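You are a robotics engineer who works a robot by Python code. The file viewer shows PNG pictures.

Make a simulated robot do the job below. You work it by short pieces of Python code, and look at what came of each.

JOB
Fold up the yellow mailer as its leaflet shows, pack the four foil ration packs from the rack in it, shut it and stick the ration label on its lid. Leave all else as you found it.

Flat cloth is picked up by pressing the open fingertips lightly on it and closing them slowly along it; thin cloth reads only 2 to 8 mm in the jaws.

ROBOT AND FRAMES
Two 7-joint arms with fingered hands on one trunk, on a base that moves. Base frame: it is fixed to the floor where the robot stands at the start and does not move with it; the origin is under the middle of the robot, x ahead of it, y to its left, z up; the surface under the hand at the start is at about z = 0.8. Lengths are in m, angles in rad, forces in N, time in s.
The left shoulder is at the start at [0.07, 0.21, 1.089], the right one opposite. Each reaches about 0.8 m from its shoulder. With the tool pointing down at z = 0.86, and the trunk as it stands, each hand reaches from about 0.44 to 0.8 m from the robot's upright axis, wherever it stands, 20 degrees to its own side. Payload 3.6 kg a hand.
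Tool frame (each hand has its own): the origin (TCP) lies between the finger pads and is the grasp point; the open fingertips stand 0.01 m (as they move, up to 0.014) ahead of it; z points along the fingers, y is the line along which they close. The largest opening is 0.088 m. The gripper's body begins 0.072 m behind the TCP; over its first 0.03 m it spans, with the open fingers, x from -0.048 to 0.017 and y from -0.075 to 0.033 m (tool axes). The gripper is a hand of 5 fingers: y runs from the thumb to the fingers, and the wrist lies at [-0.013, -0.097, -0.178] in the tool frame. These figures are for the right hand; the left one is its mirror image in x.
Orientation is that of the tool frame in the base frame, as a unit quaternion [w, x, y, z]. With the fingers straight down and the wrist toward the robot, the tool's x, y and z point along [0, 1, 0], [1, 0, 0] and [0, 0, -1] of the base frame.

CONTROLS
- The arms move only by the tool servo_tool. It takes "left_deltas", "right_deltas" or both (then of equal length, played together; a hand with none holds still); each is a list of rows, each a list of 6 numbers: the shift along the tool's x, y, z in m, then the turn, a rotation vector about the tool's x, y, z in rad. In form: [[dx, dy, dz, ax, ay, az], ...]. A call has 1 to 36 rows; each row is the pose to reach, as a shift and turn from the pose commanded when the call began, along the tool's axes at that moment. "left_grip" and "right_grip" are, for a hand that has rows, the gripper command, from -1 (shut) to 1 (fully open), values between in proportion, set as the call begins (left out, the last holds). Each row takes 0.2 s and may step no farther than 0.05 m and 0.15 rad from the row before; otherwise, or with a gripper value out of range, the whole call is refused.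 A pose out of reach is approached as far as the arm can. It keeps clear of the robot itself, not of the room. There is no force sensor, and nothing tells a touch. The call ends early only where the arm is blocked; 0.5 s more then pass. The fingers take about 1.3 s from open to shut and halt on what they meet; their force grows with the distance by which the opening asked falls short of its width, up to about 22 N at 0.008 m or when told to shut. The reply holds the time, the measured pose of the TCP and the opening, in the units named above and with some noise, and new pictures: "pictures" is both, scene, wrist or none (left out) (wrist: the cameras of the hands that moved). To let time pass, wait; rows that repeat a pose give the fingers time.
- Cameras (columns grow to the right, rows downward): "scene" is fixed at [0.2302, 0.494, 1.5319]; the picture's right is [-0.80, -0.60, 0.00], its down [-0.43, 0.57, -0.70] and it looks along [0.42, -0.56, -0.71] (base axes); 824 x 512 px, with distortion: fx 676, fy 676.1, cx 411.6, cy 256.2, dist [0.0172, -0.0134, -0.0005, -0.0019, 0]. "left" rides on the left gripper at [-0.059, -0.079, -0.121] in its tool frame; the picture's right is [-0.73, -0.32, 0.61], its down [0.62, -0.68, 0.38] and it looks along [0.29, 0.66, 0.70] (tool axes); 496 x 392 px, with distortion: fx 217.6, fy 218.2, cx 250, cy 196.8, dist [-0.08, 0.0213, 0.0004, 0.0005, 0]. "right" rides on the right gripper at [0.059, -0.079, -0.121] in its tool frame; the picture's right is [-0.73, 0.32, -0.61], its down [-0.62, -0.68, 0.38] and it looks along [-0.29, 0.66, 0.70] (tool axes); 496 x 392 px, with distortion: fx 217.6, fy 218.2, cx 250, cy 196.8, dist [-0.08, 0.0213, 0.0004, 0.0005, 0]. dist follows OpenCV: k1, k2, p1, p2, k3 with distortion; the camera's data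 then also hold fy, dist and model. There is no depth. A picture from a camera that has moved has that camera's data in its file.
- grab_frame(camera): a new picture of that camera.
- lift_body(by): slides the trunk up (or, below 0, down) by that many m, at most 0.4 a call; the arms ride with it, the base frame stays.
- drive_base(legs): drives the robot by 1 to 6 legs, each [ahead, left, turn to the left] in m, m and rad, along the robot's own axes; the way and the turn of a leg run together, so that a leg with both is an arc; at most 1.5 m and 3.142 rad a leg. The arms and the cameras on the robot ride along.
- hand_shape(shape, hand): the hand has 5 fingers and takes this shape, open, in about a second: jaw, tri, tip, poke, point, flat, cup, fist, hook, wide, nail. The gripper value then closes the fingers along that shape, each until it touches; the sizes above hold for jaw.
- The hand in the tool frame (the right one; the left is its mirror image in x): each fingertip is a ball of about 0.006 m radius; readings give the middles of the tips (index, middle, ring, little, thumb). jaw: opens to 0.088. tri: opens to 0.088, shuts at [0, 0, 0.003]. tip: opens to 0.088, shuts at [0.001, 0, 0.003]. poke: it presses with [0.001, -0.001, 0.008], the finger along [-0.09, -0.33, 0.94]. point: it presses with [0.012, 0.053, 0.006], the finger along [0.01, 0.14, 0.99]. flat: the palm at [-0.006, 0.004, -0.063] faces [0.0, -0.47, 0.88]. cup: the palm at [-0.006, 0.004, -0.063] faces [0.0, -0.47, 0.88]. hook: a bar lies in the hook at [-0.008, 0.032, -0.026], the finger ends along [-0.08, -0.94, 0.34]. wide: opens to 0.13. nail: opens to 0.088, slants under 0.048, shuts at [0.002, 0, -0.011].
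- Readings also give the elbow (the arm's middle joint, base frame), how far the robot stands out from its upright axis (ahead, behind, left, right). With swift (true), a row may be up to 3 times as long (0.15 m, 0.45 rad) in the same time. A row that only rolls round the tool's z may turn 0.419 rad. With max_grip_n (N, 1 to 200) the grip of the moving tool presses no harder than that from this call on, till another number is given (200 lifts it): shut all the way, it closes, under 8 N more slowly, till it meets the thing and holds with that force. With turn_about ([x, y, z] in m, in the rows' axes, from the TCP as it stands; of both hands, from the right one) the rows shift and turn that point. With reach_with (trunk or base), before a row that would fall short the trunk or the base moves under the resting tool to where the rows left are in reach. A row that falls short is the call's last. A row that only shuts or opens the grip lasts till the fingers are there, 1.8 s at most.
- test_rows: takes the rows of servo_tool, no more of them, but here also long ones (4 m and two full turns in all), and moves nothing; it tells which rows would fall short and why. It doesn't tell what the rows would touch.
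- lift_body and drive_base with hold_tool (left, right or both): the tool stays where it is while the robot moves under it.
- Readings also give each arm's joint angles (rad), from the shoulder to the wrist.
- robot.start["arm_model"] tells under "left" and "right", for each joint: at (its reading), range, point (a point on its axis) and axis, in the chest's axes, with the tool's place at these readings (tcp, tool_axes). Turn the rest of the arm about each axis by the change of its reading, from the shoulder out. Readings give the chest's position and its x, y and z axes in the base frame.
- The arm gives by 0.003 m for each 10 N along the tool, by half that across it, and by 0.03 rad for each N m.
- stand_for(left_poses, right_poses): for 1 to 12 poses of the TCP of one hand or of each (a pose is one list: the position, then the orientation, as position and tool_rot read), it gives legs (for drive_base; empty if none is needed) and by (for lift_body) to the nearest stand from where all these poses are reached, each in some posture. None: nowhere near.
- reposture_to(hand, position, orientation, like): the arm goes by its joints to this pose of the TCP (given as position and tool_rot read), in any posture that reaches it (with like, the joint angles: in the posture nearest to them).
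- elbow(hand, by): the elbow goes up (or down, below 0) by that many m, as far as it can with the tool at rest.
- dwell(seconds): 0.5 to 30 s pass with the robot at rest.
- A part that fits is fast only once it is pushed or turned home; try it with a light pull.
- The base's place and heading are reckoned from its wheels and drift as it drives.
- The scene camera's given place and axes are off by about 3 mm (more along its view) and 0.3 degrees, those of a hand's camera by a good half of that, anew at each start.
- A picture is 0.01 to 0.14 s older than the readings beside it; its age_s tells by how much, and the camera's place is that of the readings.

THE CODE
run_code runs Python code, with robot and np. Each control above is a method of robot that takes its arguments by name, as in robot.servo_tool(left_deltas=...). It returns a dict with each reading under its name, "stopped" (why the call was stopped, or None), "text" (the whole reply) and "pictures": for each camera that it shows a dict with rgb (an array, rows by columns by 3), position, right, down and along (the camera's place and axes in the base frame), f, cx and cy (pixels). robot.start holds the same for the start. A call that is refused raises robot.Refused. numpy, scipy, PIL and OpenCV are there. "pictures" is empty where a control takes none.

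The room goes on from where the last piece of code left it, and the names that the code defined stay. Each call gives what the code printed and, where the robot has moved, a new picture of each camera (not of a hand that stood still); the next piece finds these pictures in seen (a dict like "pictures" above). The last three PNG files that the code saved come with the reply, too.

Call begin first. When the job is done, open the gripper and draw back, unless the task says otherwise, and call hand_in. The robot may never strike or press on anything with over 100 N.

Request:
begin()

```text
The code runs in /workdir/runs/start0.
time: 0.0
left_position: [0.4234, 0.2468, 1.0022]
left_tool_rot: [0.0, 0.707, 0.707, -0.001]
left_opening: 0.088
left_shape: jaw
left_fingertips: [[-0.0054, 0.0483, 0.0023], [0.0091, 0.0492, 0.0028], [0.0236, 0.0497, -0.0005], [0.0352, 0.0478, -0.0159], [-0.0006, -0.0497, 0.0005]]
left_joint angles: [1.977, 1.316, -1.639, 2.389, 1.307, -1.412, 1.096]
left_elbow: [0.1683, 0.499, 1.128]
right_position: [0.5248, -0.163, 1.0459]
right_tool_rot: [-0.001, 0.708, 0.707, -0.001]
right_opening: 0.0876
right_shape: jaw
right_fingertips: [[0.0049, 0.0493, 0.0017], [-0.009, 0.0497, 0.0034], [-0.023, 0.05, 0.0], [-0.0359, 0.0478, -0.0161], [-0.0002, -0.0505, 0.0007]]
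right_joint angles: [1.99, 0.855, -1.635, 1.962, 1.339, -1.412, 1.131]
right_elbow: [0.2779, -0.4239, 1.1775]
trunk travel left (down, up): [-0.625, 0.315]
robot x, y, heading: [-0.0002, -0.0024, -0.002]
stands out: [0.588, 0.267, 0.564, 0.487]
chest position: [0.0032, 0.0004, 1.0885]
chest axes: [[1.0, 0.0, -0.0024], [0.0, 1.0, -0.0004], [0.0024, 0.0004, 1.0]]
at 0 s; pictures: scene, right, left
```

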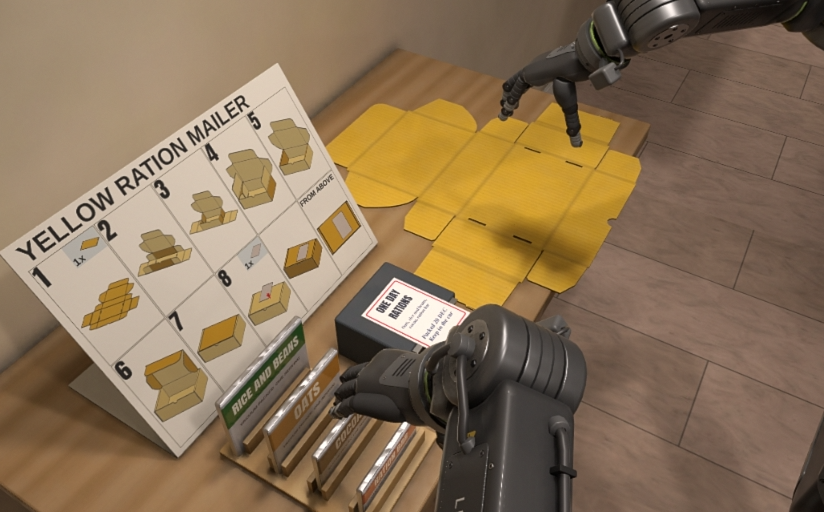

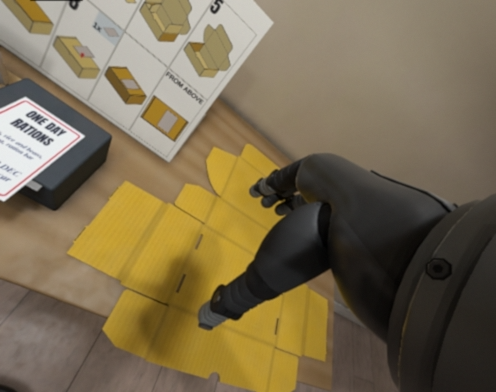

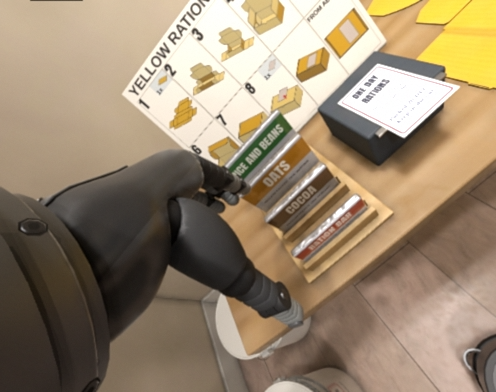

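```python
from PIL import Image
import cv2, json
print(robot.start.keys())
P=robot.start['pictures']
for k,v in P.items():
    print(k,{a:(b if a!='rgb' else b.shape) for a,b in v.items()})
sc=P['scene']['rgb']
def crop(img,x0,y0,x1,y1,s,name):
    im=Image.fromarray(img[y0:y1,x0:x1]).resize((int((x1-x0)*s),int((y1-y0)*s)),Image.LANCZOS); im.save(name)
crop(sc,0,50,400,470,3,'a.png')
crop(sc,310,70,660,330,4,'b.png')
print(robot.start['arm_model'])
```

```text
dict_keys(['stopped', 'text', 'time', 'left_position', 'left_tool_rot', 'left_opening', 'left_shape', 'left_fingertips', 'left_joint angles', 'left_elbow', 'right_position', 'right_tool_rot', 'right_opening', 'right_shape', 'right_fingertips', 'right_joint angles', 'right_elbow', 'trunk travel left (down, up)', 'robot x, y, heading', 'stands out', 'chest position', 'chest axes', 'pictures', 'arm_model'])
scene {'position': array([0.2302, 0.494 , 1.5319]), 'right': array([-0.8012, -0.5984,  0.    ]), 'down': array([-0.4279,  0.5728, -0.6991]), 'along': array([ 0.4184, -0.5601, -0.715 ]), 'f': 676.0, 'cx': 411.6, 'cy': 256.2, 'fy': 676.1, 'dist': array([ 0.0172, -0.0134, -0.0005, -0.0019,  0.    ]), 'model': 'radial', 'age_s': 0.106, 'rgb': (512, 824, 3)}
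right {'position': array([ 0.445 , -0.1042,  1.1664]), 'right': array([ 0.3234, -0.7259,  0.607 ]), 'down': array([-0.6827, -0.6232, -0.3817]), 'along': array([ 0.6554, -0.291 , -0.6971]), 'f': 217.6, 'cx': 250.0, 'cy': 196.8, 'fy': 218.2, 'dist': array([-0.08  ,  0.0213,  0.0004,  0.0005,  0.    ]), 'model': 'radial', 'age_s': 0.123, 'rgb': (392, 496, 3)}
left {'position': array([0.3436, 0.1866, 1.1227]), 'right': array([-0.3243, -0.7269, -0.6053]), 'down': array([-0.6816,  0.6233, -0.3833]), 'along': array([ 0.6559,  0.2883, -0.6975]), 'f': 217.6, 'cx': 250.0, 'cy': 196.8, 'fy': 218.2, 'dist': array([-0.08  ,  0.0213,  0.0004,  0.0005,  0.    ]), 'model': 'radial', 'age_s': 0.104, 'rgb': (392, 496, 3)}
{'left': {'at': [1.97816, 1.31545, -1.63886, 2.38883, 1.30795, -1.41197, 1.09659], 'range': [[-1.15192, 2.96706], [-0.40143, 2.56563], [-2.56563, 2.56563], [0.03491, 2.51327], [-2.86234, 2.86234], [-1.41372, 1.41372], [-3.00197, 3.00197]], 'point': [[0.0674, 0.142, 0.0004], [0.0674, 0.2099, 0.0004], [0.0887, 0.2989, 0.0097], [0.1651, 0.4994, 0.0407], [0.2314, 0.4314, 0.0632], [0.3215, 0.2574, 0.0922], [0.3547, 0.2574, 0.0484]], 'axis': [[0.0, -1.0, -0.0004], [-0.3984, -0.0003, 0.9172], [-0.2317, -0.9675, -0.101], [0.337, 0.0175, -0.9413], [-0.4547, 0.8785, -0.1464], [-0.7085, -0.4564, -0.5382], [-0.6047, -0.0003, 0.7964]], 'slides': [False, False, False, False, False, False, False], 'tcp': [0.419, 0.2449, -0.0852], 'tool_axes': [[0.0, 1.0, 0.0004], [1.0, 0.0, 0.0037], [0.0037, 0.0004, -1.0]]}, 'right': {'at': [1.9888, 0.85521, -1.63468, 1.9614, 1.33919, -1.41215, 1.13028], 'range': [[-1.15192, 2.96706], [-0.40143, 2.56563], [-2.56563, 2.56563], [0.03491, 2.51327], [-2.86234, 2.86234], [-1.41372, 1.41372], [-3.00197, 3.00197]], 'point': [[0.0674, -0.1428, 0.0003], [0.0674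, -0.2107, 0.0002], [0.1225, -0.2802, 0.0248], [0.2719, -0.4232, 0.0895], [0.3362, -0.3531, 0.1115], [0.4217, -0.1763, 0.137], [0.455, -0.1763, 0.0932]], 'axis': [[0.0, -1.0, -0.0004], [0.4081, 0.0003, -0.9129], [0.5989, -0.7548, 0.2675], [-0.3634, 0.0415, 0.9307], [0.4319, 0.8927, 0.1288], [0.72, -0.4273, 0.5468], [0.6046, -0.0006, -0.7965]], 'slides': [False, False, False, False, False, False, False], 'tcp': [0.5192, -0.1638, -0.0405], 'tool_axes': [[0.0012, 1.0, 0.0002], [1.0, -0.0012, 0.0035], [0.0035, 0.0002, -1.0]]}}
at 0 s; pictures: a.png, b.png
```

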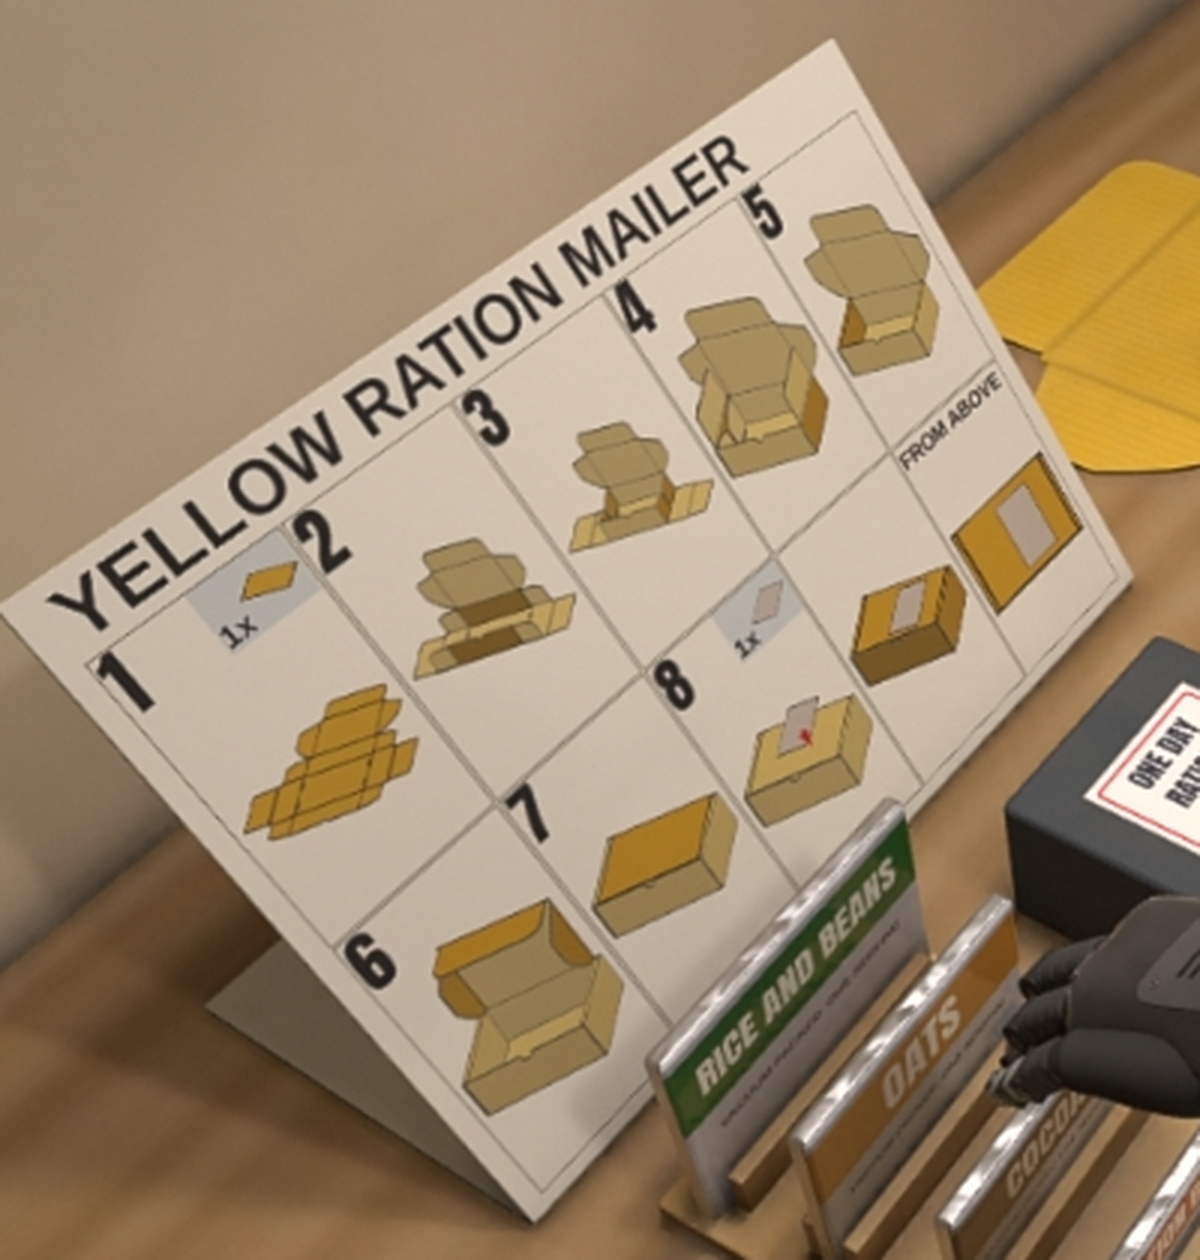

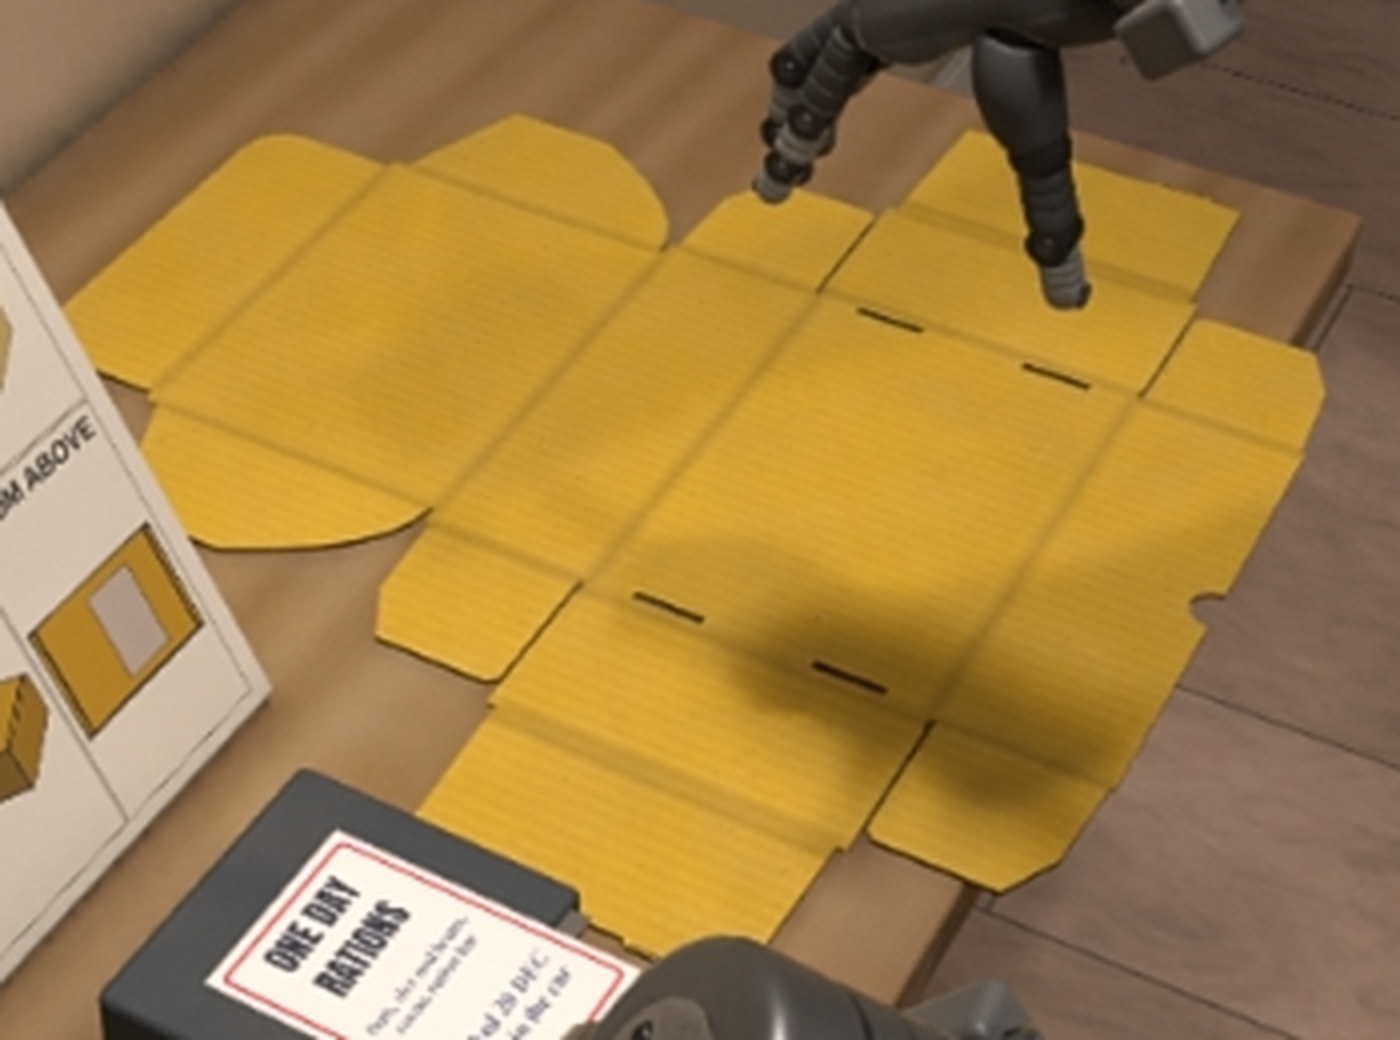

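```python
from scipy.spatial.transform import Rotation as Rot
np.set_printoptions(precision=4,suppress=True,linewidth=160)
def camK(c): return np.array([[c['f'],0,c['cx']],[0,c['fy'],c['cy']],[0,0,1.]])
def camR(c): return np.array([c['right'],c['down'],c['along']])
def proj(c,pts):
    pts=np.atleast_2d(np.array(pts,float)); q=(pts-c['position'])@camR(c).T
    x=q[:,0]/q[:,2]; y=q[:,1]/q[:,2]; k1,k2,p1,p2,k3=c['dist']; r2=x*x+y*y
    d=1+k1*r2+k2*r2*r2+k3*r2**3
    xd=x*d+2*p1*x*y+p2*(r2+2*x*x); yd=y*d+p1*(r2+2*y*y)+2*p2*x*y
    uv=np.stack([c['f']*xd+c['cx'],c['fy']*yd+c['cy']],1)
    uv[(q[:,2]<=0.005)|(r2>4)]=-1e4
    return uv
def ray(c,u,v):
    p=cv2.undistortPointsIter(np.array([[[u,v]]],float),camK(c),np.array(c['dist'],float),None,None,(cv2.TERM_CRITERIA_COUNT|cv2.TERM_CRITERIA_EPS,50,1e-9))[0,0]
    d=camR(c).T@np.array([p[0],p[1],1.]); return d/np.linalg.norm(d)
def onz(c,u,v,z):
    d=ray(c,u,v); t=(z-c['position'][2])/d[2]; return c['position']+t*d
def tri(obs):
    A=np.zeros((3,3));b=np.zeros(3)
    for c,u,v in obs:
        d=ray(c,u,v);M=np.eye(3)-np.outer(d,d);A+=M;b+=M@c['position']
    p=np.linalg.solve(A,b)
    return p,[float(np.linalg.norm(np.cross(p-c['position'],ray(c,u,v)))) for c,u,v in obs]
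def ortho(c,z,x0,x1,y0,y1,res=0.001,name=None,grid=0.05):
    xs=np.arange(x1,x0,-res); ys=np.arange(y1,y0,-res)
    X,Y=np.meshgrid(xs,ys,indexing='ij')
    uv=proj(c,np.stack([X.ravel(),Y.ravel(),np.full(X.size,z)],1)).astype(np.float32)
    im=cv2.remap(c['rgb'],uv[:,0].reshape(X.shape),uv[:,1].reshape(X.shape),cv2.INTER_CUBIC)
    if grid:
        ov=im.copy()
        for x in np.arange(np.ceil(x0/grid)*grid,x1,grid):
            r=int(round((x1-x)/res)); cv2.line(ov,(0,r),(im.shape[1],r),(0,80,255),1); cv2.putText(im,'%.2f'%x,(2,r-2),0,0.45,(0,0,255),1);cv2.putText(ov,'%.2f'%x,(2,r-2),0,0.45,(0,0,255),1)
        for y in np.arange(np.ceil(y0/grid)*grid,y1,grid):
            r=int(round((y1-y)/res)); cv2.line(ov,(r,0),(r,im.shape[0]),(0,80,255),1); cv2.putText(im,'%.2f'%y,(r+2,12),0,0.45,(0,0,255),1);cv2.putText(ov,'%.2f'%y,(r+2,12),0,0.45,(0,0,255),1)
        im=cv2.addWeighted(im,0.7,ov,0.3,0)
    if name: Image.fromarray(im).save(name)
    return im
ortho(P['scene'],0.8,0.3,1.0,-0.5,0.55,0.0008,'a.png')
ortho(P['right'],0.8,0.3,1.0,-0.5,0.55,0.0008,'b.png');
```

```text
at 0 s; pictures: a.png, b.png
```

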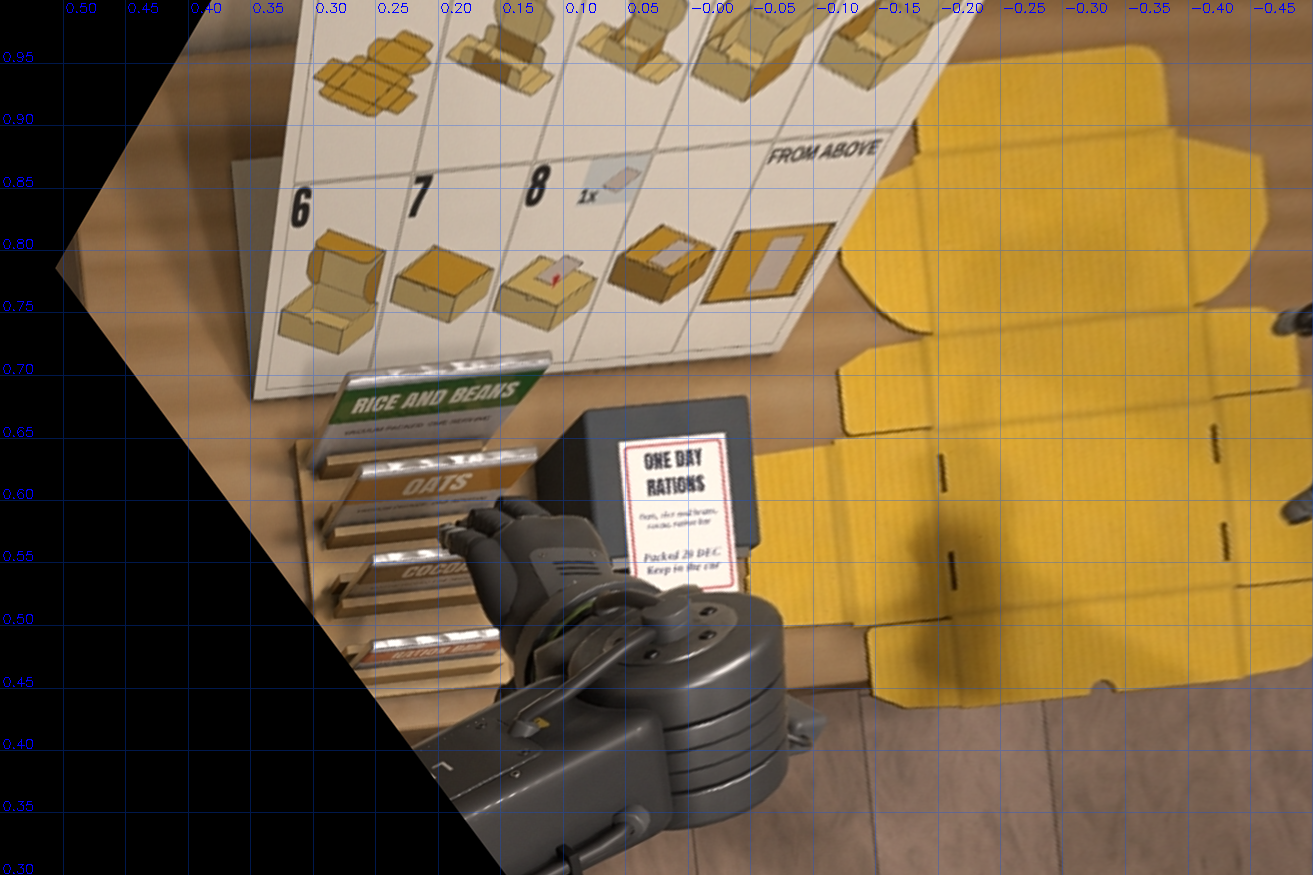

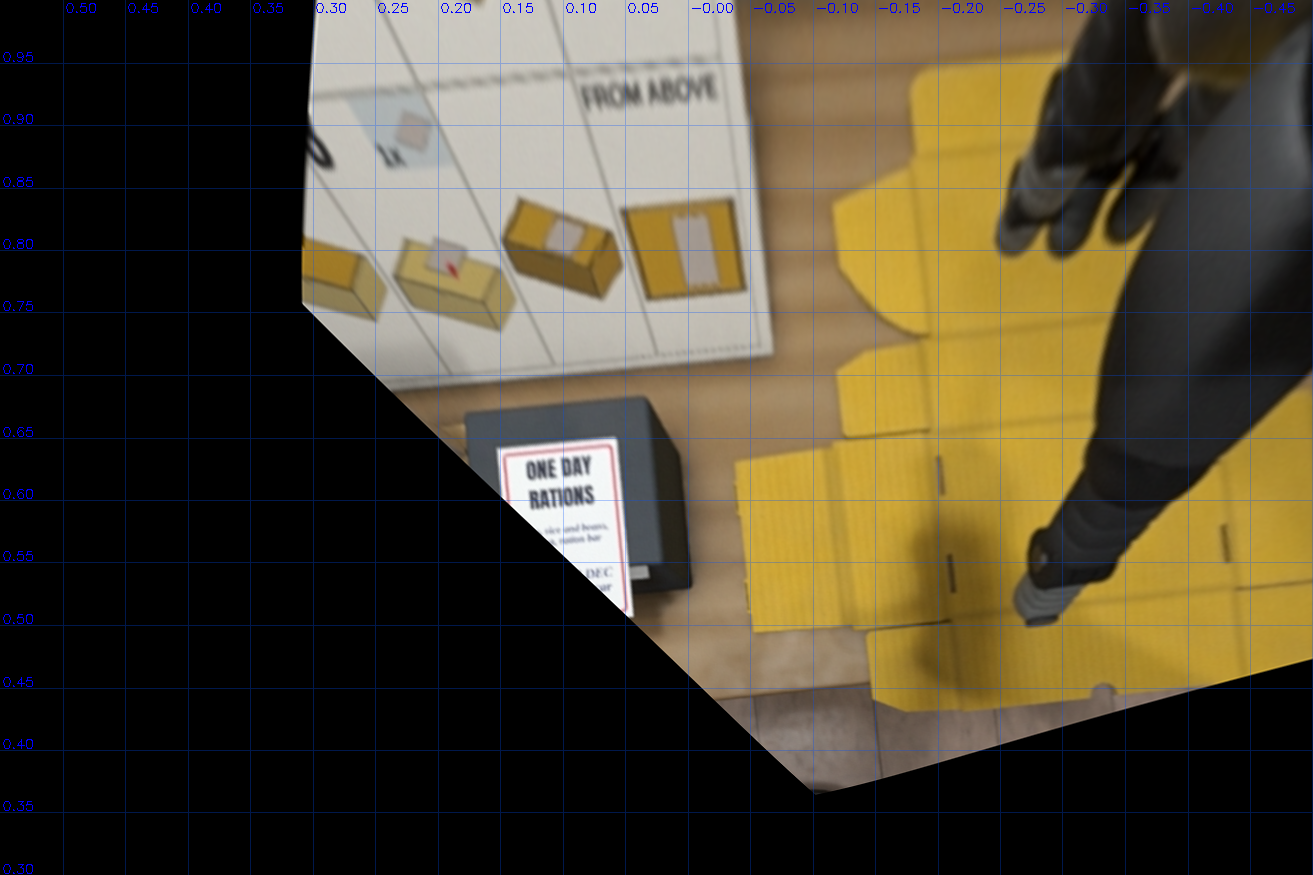

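```python
def q2R(q): return Rot.from_quat([q[1],q[2],q[3],q[0]]).as_matrix()
def R2q(R):
    q=Rot.from_matrix(R).as_quat(); return [float(q[3]),float(q[0]),float(q[1]),float(q[2])]
def rv(axis,deg): 
    a=np.array(axis,float); return Rot.from_rotvec(a/np.linalg.norm(a)*np.radians(deg)).as_matrix()
RD=np.array([[0,1,0],[1,0,0],[0,0,-1.]])
S=dict(robot.start)
CMD={h:[np.array(S[h+'_position']),q2R(S[h+'_tool_rot'])] for h in('left','right')}
def meas(h): return np.array(S[h+'_position']),q2R(S[h+'_tool_rot'])
def upd(r):
    for k,v in r.items():
        if k!='pictures': S[k]=v
    return r
def sync(h=None):
    for hh in ([h] if h else ['left','right']): CMD[hh]=list(meas(hh))
def interp(p0,R0,p1,R1,step,astep,n=None):
    w=Rot.from_matrix(R0.T@R1).as_rotvec()
    if n is None: n=max(1,int(np.ceil(max(np.linalg.norm(p1-p0)/step,np.linalg.norm(w)/astep)-1e-9)))
    return [(p0+(p1-p0)*i/n,R0@Rot.from_rotvec(w*i/n).as_matrix()) for i in range(1,n+1)]
def dense(h,wps,step,astep):
    p,R=CMD[h]; out=[]
    for w in wps:
        p1=np.array(w[0],float) if w[0] is not None else p; R1=w[1] if w[1] is not None else R
        out+=interp(p,R,p1,R1,step,astep); p,R=p1,R1
    return out
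def torows(h,poses):
    p0,R0=CMD[h]
    return [[float(x) for x in list(R0.T@(p-p0))+list(Rot.from_matrix(R0.T@R).as_rotvec())] for p,R in poses]
def err(h):
    p,R=meas(h); return p-CMD[h][0], np.degrees(Rot.from_matrix(R@CMD[h][1].T).as_rotvec())
def play(L=None,Rr=None,lg=None,rg=None,pics=None,quiet=False,**kw):
    n=max(len(L or []),len(Rr or []))
    if L: L=L+[L[-1]]*(n-len(L))
    if Rr: Rr=Rr+[Rr[-1]]*(n-len(Rr))
    i=0
    while i<n:
        j=min(n,i+36)
        for poses,h in((L,'left'),(Rr,'right')):
            if poses:
                while j>i+1 and max(np.linalg.norm(Rot.from_matrix(CMD[h][1].T@R).as_rotvec()) for p,R in poses[i:j])>2.8: j-=1
        a=dict(kw)
        if L: a['left_deltas']=torows('left',L[i:j])
        if Rr: a['right_deltas']=torows('right',Rr[i:j])
        if i==0:
            if lg is not None: a['left_grip']=float(lg)
            if rg is not None: a['right_grip']=float(rg)
        if j==n and pics: a['pictures']=pics
        r=upd(robot.servo_tool(**a))
        if L: CMD['left']=[L[j-1][0].copy(),L[j-1][1].copy()]
        if Rr: CMD['right']=[Rr[j-1][0].copy(),Rr[j-1][1].copy()]
        if r['stopped']:
            print('STOPPED',r['stopped'])
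            for poses,h in((L,'left'),(Rr,'right')):
                if poses: print(h,'err',*err(h)); sync(h)
            return r
        i=j
    if not quiet:
        for poses,h in((L,'left'),(Rr,'right')):
            if poses:
                e=err(h); print(h,'at',meas(h)[0],'err mm',np.round(e[0]*1000,1),'deg',np.round(e[1],1),'open',S[h+'_opening'],'t',S['time'])
    return r
def go(h,*wps,grip=None,step=0.035,astep=0.12,**kw):
    d=dense(h,wps,step,astep)
    return play(L=d,lg=grip,**kw) if h=='left' else play(Rr=d,rg=grip,**kw)
def test(h,*wps):
    d=[];p,R=CMD[h]
    for w in wps:
        p=np.array(w[0],float) if w[0] is not None else p; R=w[1] if w[1] is not None else R; d.append((p,R))
    r=robot.test_rows(**{h+'_deltas':torows(h,d)}); return r['text']
def gv(w): return float(np.clip(w/0.088*2-1,-1,1))
def grab(n): return robot.grab_frame(camera=n)['pictures'][n]
src=np.float32([[0,252],[277,63],[378,243],[178,457]]); dst=np.float32([[0,0],[1400,0],[1400,990],[0,990]])
acc=np.mean([grab('scene')['rgb'].astype(float) for i in range(4)],0).astype(np.uint8)
Image.fromarray(cv2.warpPerspective(acc,cv2.getPerspectiveTransform(src,dst),(1400,990),flags=cv2.INTER_LANCZOS4)).save('a.png')
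c=P['scene'];d=P['right']
for n,a,b in [('leaflet BR',(378,243),(168,161)),('leaflet TR',(277,63),(274,23)),('slot',(522,239),(180,283)),('slot2',(477,222),(198,241))]:
    print(n,tri([(c,*a),(d,*b)]))
print(test('right',([0.55,-0.3,0.95],RD)))
```

```text
leaflet BR (array([ 0.7134, -0.0667,  0.806 ]), [0.00026771972532657303, 0.0002677197253264974])
leaflet TR (array([ 0.8654, -0.0554,  1.0636]), [0.0003335474070533051, 0.00033354740705308445])
slot (array([ 0.541 , -0.2091,  0.8029]), [0.0011419624005863686, 0.001141962400586297])
slot2 (array([ 0.6188, -0.2004,  0.8023]), [0.0005354288020503393, 0.0005354288020504277])
every row is in reach
right fingertips at the last pose, as now bent (base frame): [[0.598, -0.295, 0.949], [0.599, -0.309, 0.948], [0.599, -0.323, 0.951], [0.597, -0.336, 0.967], [0.499, -0.3, 0.95]]
at 0 s; pictures: scene, a.png
```

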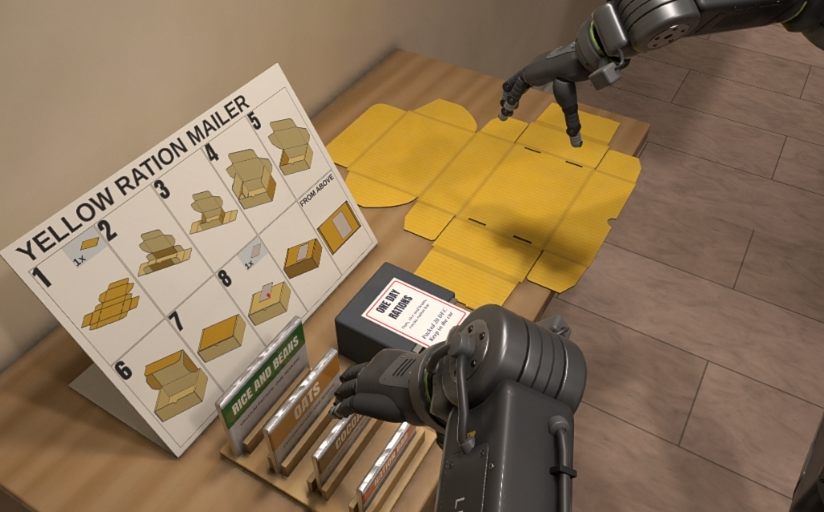

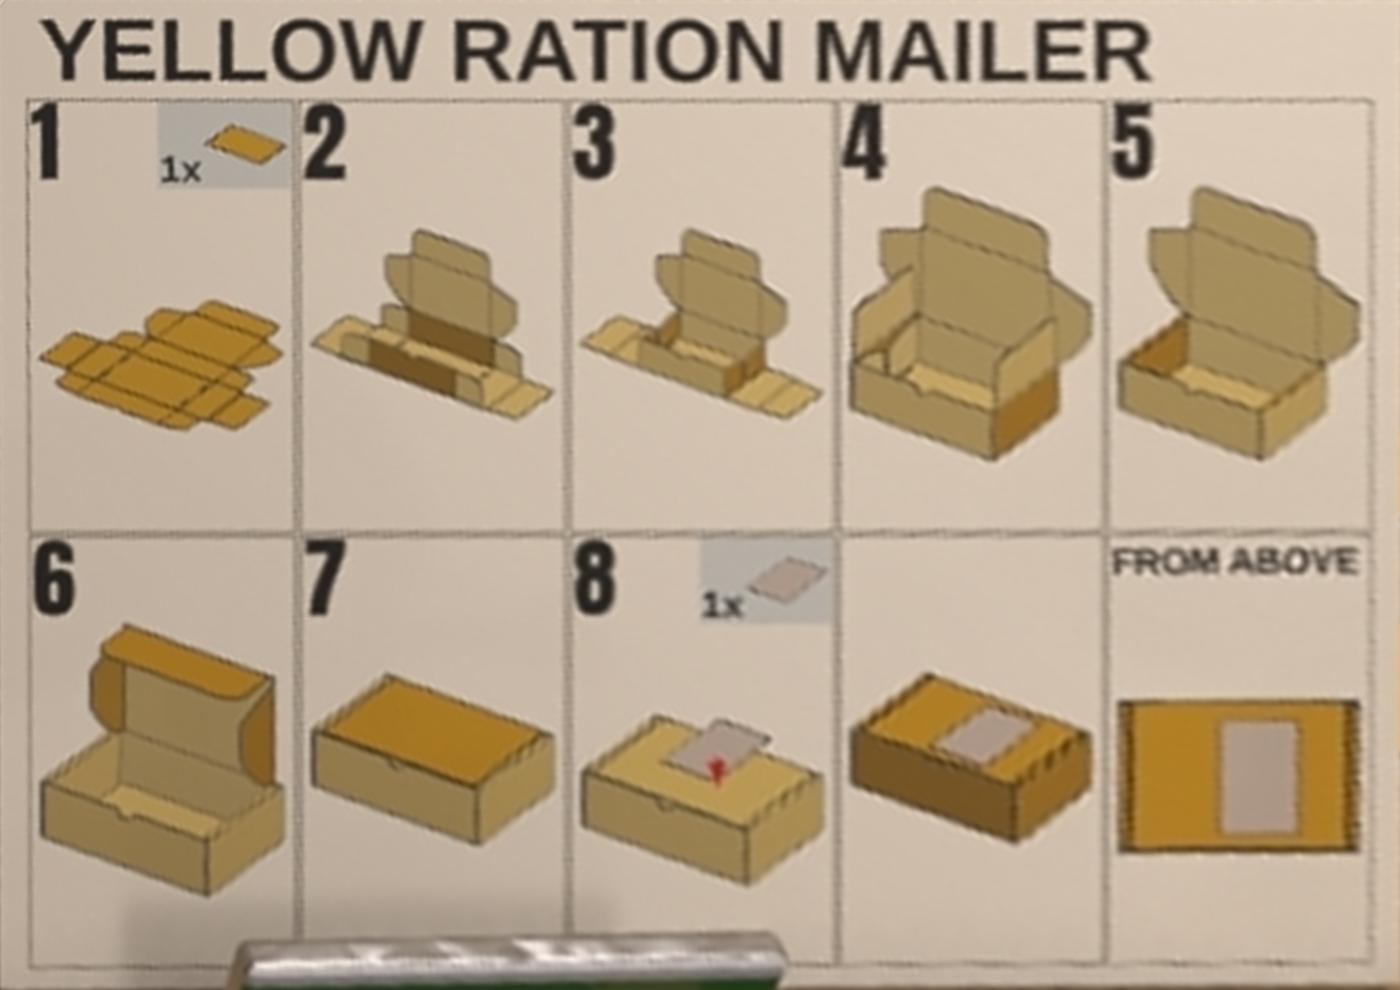

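```python
AM=robot.start['arm_model']
CAMT={'right':(np.array([0.059,-0.079,-0.121]),np.array([[-0.73,0.32,-0.61],[-0.62,-0.68,0.38],[-0.29,0.66,0.70]])),
      'left':(np.array([-0.059,-0.079,-0.121]),np.array([[-0.73,-0.32,0.61],[0.62,-0.68,0.38],[0.29,0.66,0.70]]))}
def fk(h,q,chest=None):
    m=AM[h]; R=np.eye(3); t=np.zeros(3); pts=[];axs=[]
    for i in range(7):
        p=R@np.array(m['point'][i])+t; a=R@np.array(m['axis'][i]); a/=np.linalg.norm(a); pts.append(p);axs.append(a)
        Ri=Rot.from_rotvec(a*(q[i]-m['at'][i])).as_matrix(); R=Ri@R; t=Ri@(t-p)+p
    cp,cR=chest if chest is not None else (np.array(S['chest position']),np.array(S['chest axes']).T)
    return cp+cR@(R@np.array(m['tcp'])+t), cR@R@np.array(m['tool_axes']).T, [cp+cR@p for p in pts],[cR@a for a in axs]
for h in('left','right'):
    p,R,pts,_=fk(h,S[h+'_joint angles']); print(p,S[h+'_position']); print(np.array([R.T@(x-p) for x in pts]))
r=go('right',([0.50,-0.36,0.98],RD),pics='both')
```

```text
[0.422  0.2455 1.0018] [0.4234, 0.2468, 1.0022]
[[-0.103  -0.3513 -0.0873]
 [-0.0351 -0.3513 -0.0872]
 [ 0.0539 -0.33   -0.0963]
 [ 0.2545 -0.2536 -0.1267]
 [ 0.1865 -0.1871 -0.149 ]
 [ 0.0126 -0.0968 -0.1778]
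 [ 0.0126 -0.0638 -0.1338]]
[ 0.5222 -0.1632  1.0472] [0.5248, -0.163, 1.0459]
[[ 0.0204 -0.4516 -0.0425]
 [-0.0475 -0.4515 -0.0424]
 [-0.117  -0.3962 -0.0669]
 [-0.2598 -0.2464 -0.1311]
 [-0.1895 -0.1822 -0.1528]
 [-0.0126 -0.0969 -0.1778]
 [-0.0126 -0.0637 -0.1339]]
right at [ 0.4991 -0.3594  0.9784] err mm [-0.9  0.6 -1.6] deg [-0.   0.2 -0. ] open 0.0876 t 2.5
at 2 s; pictures: scene, right
```

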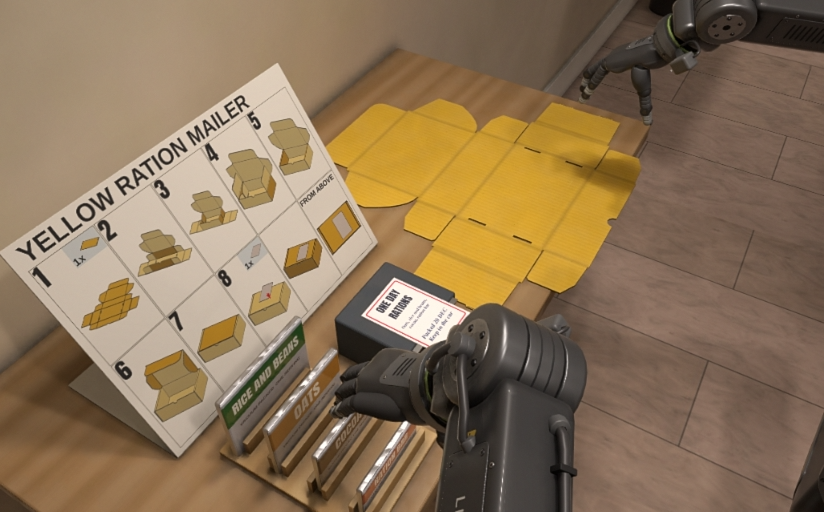

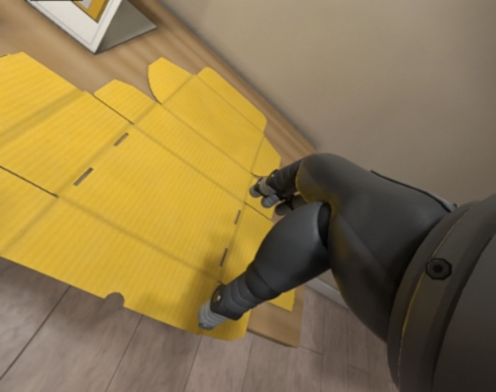

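```python
def avg(n,k=4):
    cs=[grab(n) for i in range(k)]; c=dict(cs[-1]); c['rgb']=np.mean([x['rgb'].astype(float) for x in cs],0).astype(np.uint8); return c
sc0=avg('scene'); rc0=avg('right')
ortho(sc0,0.803,0.40,1.05,-0.68,0.02,0.0005,'a.png')
ortho(rc0,0.803,0.40,1.05,-0.68,0.02,0.0005,'b.png');
```

```text
at 2 s; pictures: a.png, b.png
```

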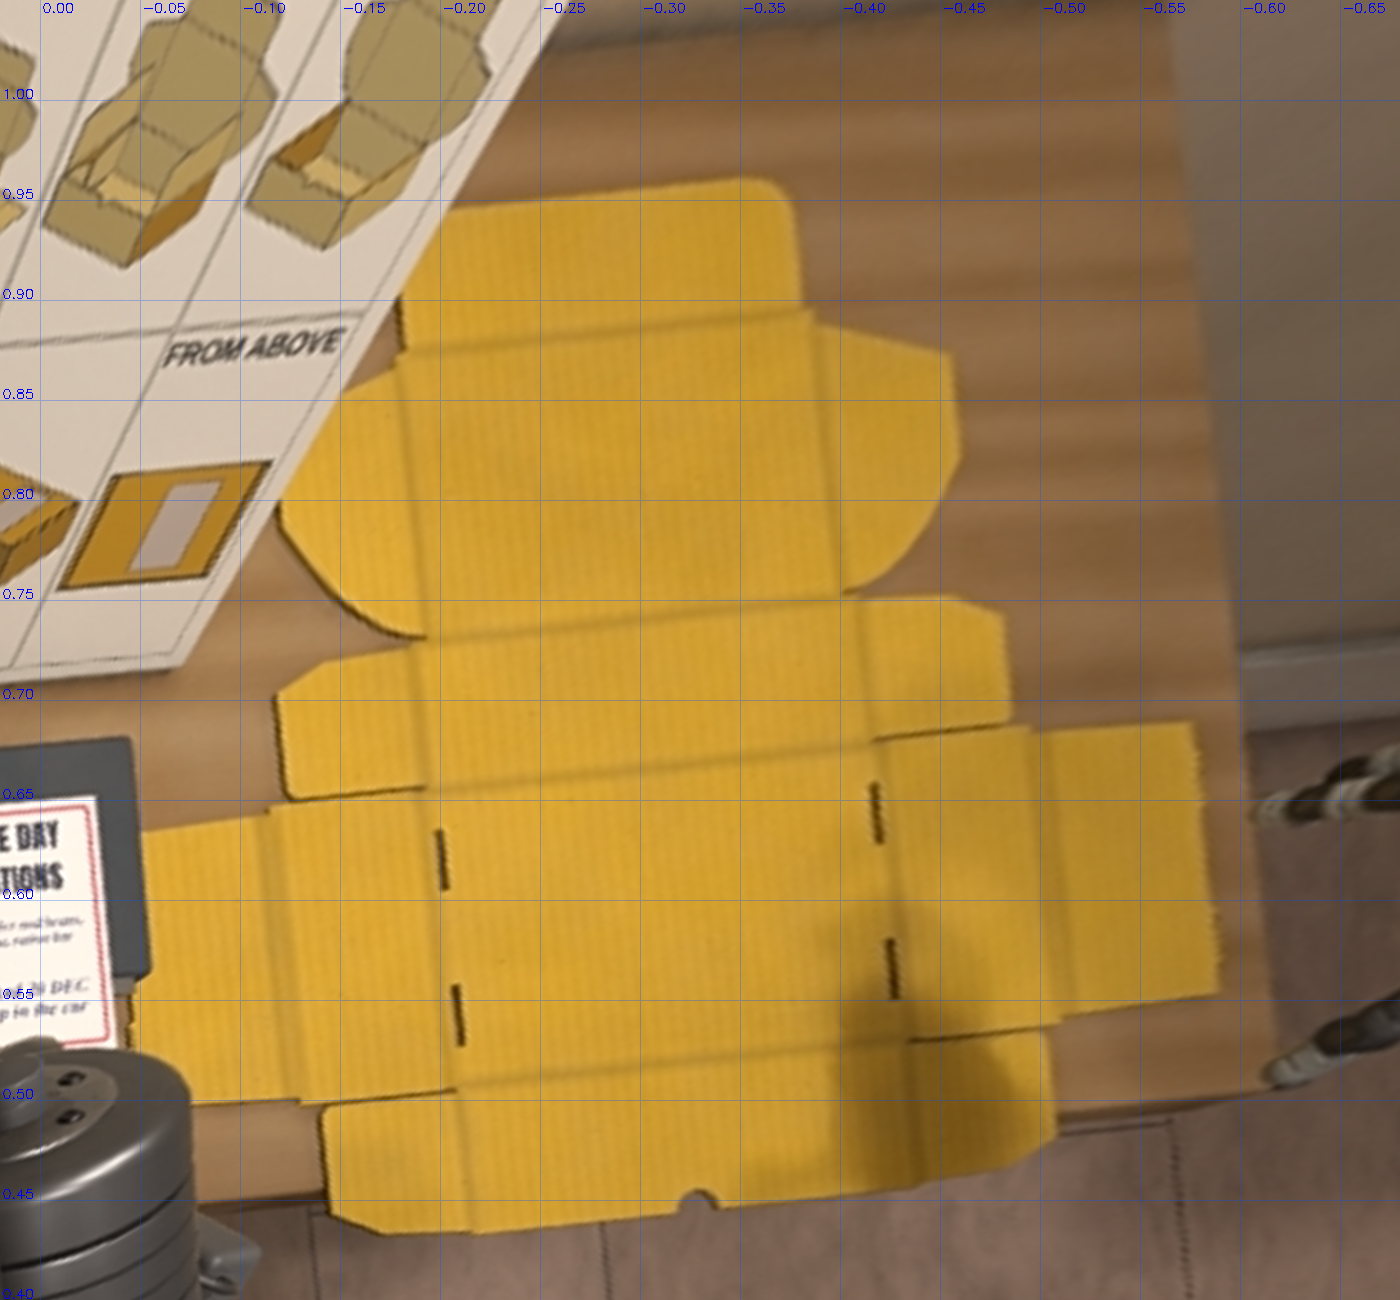

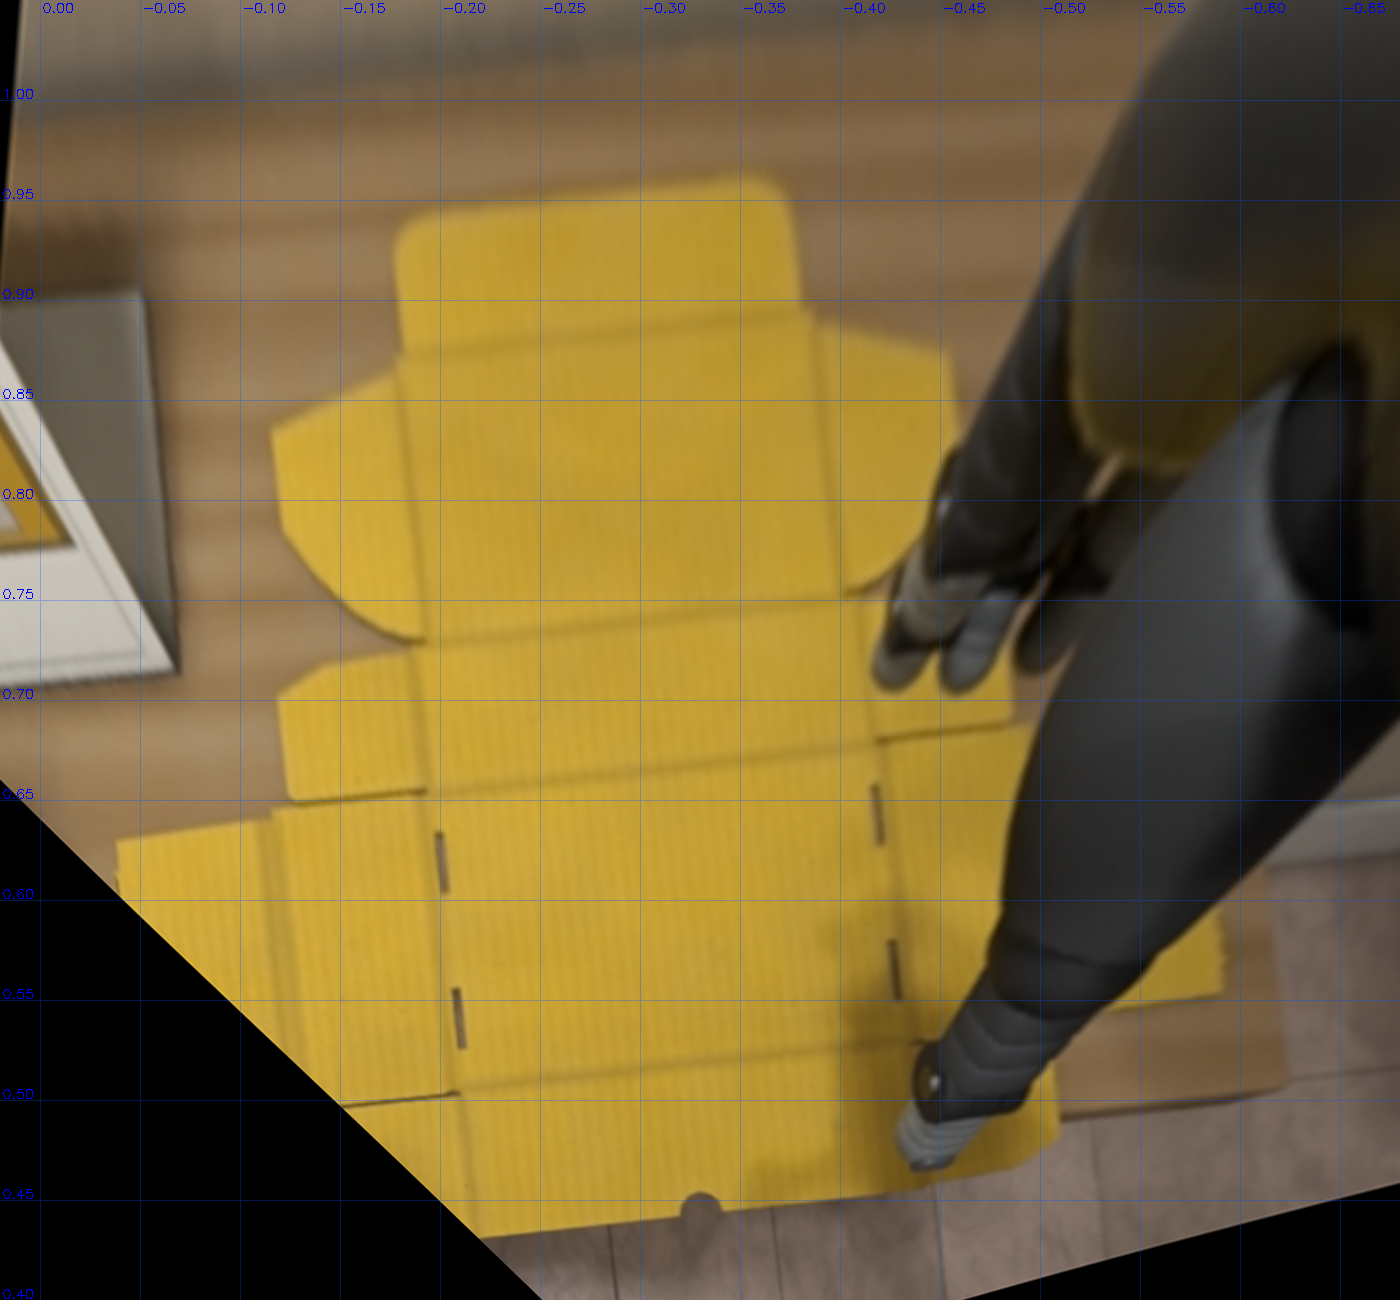

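```python
BOX={'c':np.array([0.592,-0.3136,0.80]),'a':np.radians(6.4)}
def BR(): return Rot.from_rotvec([0,0,BOX['a']]).as_matrix()
def B(u,v,w): return BOX['c']+BR()@np.array([u,v,w],float)
def toB(p): return (np.array(p)-BOX['c'])@BR()
def orthoB(c,w,u0,u1,v0,v1,res=0.0005,name=None,grid=0.02):
    xs=np.arange(u1,u0,-res); ys=np.arange(v1,v0,-res)
    X,Y=np.meshgrid(xs,ys,indexing='ij')
    pts=np.stack([X.ravel(),Y.ravel(),np.full(X.size,w)],1)@BR().T+BOX['c']
    uv=proj(c,pts).astype(np.float32)
    im=cv2.remap(c['rgb'],uv[:,0].reshape(X.shape),uv[:,1].reshape(X.shape),cv2.INTER_CUBIC)
    if grid:
        ov=im.copy()
        for x in np.arange(np.ceil(u0/grid)*grid,u1,grid):
            r=int(round((u1-x)/res)); cv2.line(ov,(0,r),(im.shape[1],r),(0,80,255),1)
            for I in(im,ov): cv2.putText(I,'%d'%round(x*1000),(2,r-2),0,0.4,(0,0,255),1)
        for y in np.arange(np.ceil(v0/grid)*grid,v1,grid):
            r=int(round((v1-y)/res)); cv2.line(ov,(r,0),(r,im.shape[0]),(0,80,255),1)
            for I in(im,ov): cv2.putText(I,'%d'%round(y*1000),(r+2,12),0,0.4,(0,0,255),1)
        im=cv2.addWeighted(im,0.8,ov,0.2,0)
    if name: Image.fromarray(im).save(name)
    return im
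orthoB(sc0,0.003,-0.18,0.40,-0.32,0.32,0.0005,'a.png');
```

```text
at 2 s; pictures: a.png
```

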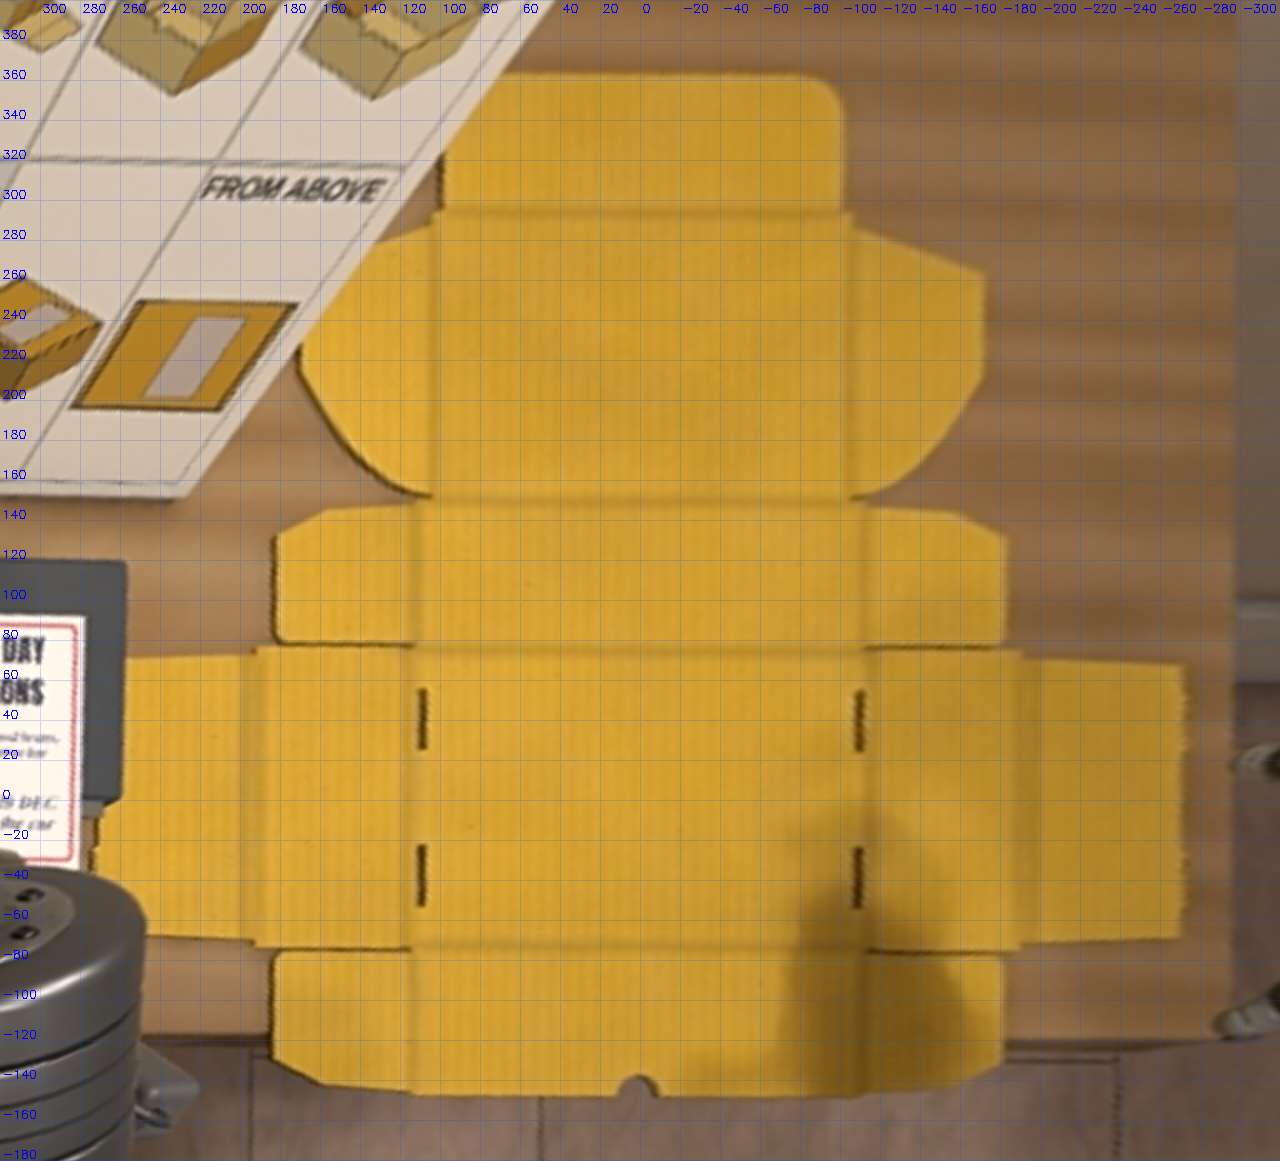

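```python
r=upd(robot.lift_body(by=0.12)); print(r['stopped'])
sync()
go('right',([0.47,-0.22,1.10],RD))
r=upd(robot.drive_base(legs=[[0.0,-0.2,0.0],[0.045,-0.173,0.1137]])); print(r['text']); sync()
```

```text
None
right at [ 0.4705 -0.2189  1.1032] err mm [0.5 1.1 3.2] deg [ 0.  -0.3 -0.2] open 0.0876 t 6.2
time: 9.4
left_position: [0.4481, -0.0788, 1.1221]
left_tool_rot: [-0.002, 0.666, 0.746, -0.001]
left_opening: 0.088
left_shape: jaw
left_fingertips: [[-0.0054, 0.0483, 0.0023], [0.0091, 0.0492, 0.0028], [0.0236, 0.0497, -0.0005], [0.0352, 0.0478, -0.0159], [-0.0006, -0.0497, 0.0005]]
left_joint angles: [1.993, 1.314, -1.656, 2.388, 1.309, -1.407, 1.096]
left_elbow: [0.1669, 0.1454, 1.2527]
right_position: [0.5488, -0.5336, 1.1023]
right_tool_rot: [0.001, 0.665, 0.747, 0.002]
right_opening: 0.0876
right_shape: jaw
right_fingertips: [[0.0049, 0.0493, 0.0017], [-0.009, 0.0497, 0.0034], [-0.023, 0.05, 0.0], [-0.0359, 0.0478, -0.0161], [-0.0002, -0.0505, 0.0007]]
right_joint angles: [2.079, 1.133, -1.88, 2.255, 1.232, -1.276, 1.185]
right_elbow: [0.3187, -0.8194, 1.2772]
trunk travel left (down, up): [-0.745, 0.195]
robot x, y, heading: [0.0541, -0.3688, 0.115]
stands out: [0.535, 0.267, 0.563, 0.545]
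chest position: [0.0585, -0.3707, 1.2099]
chest axes: [[0.9933, 0.1153, -0.0025], [-0.1153, 0.9933, 0.001], [0.0026, -0.0007, 1.0]]
at 9 s; pictures: scene, right, left
```

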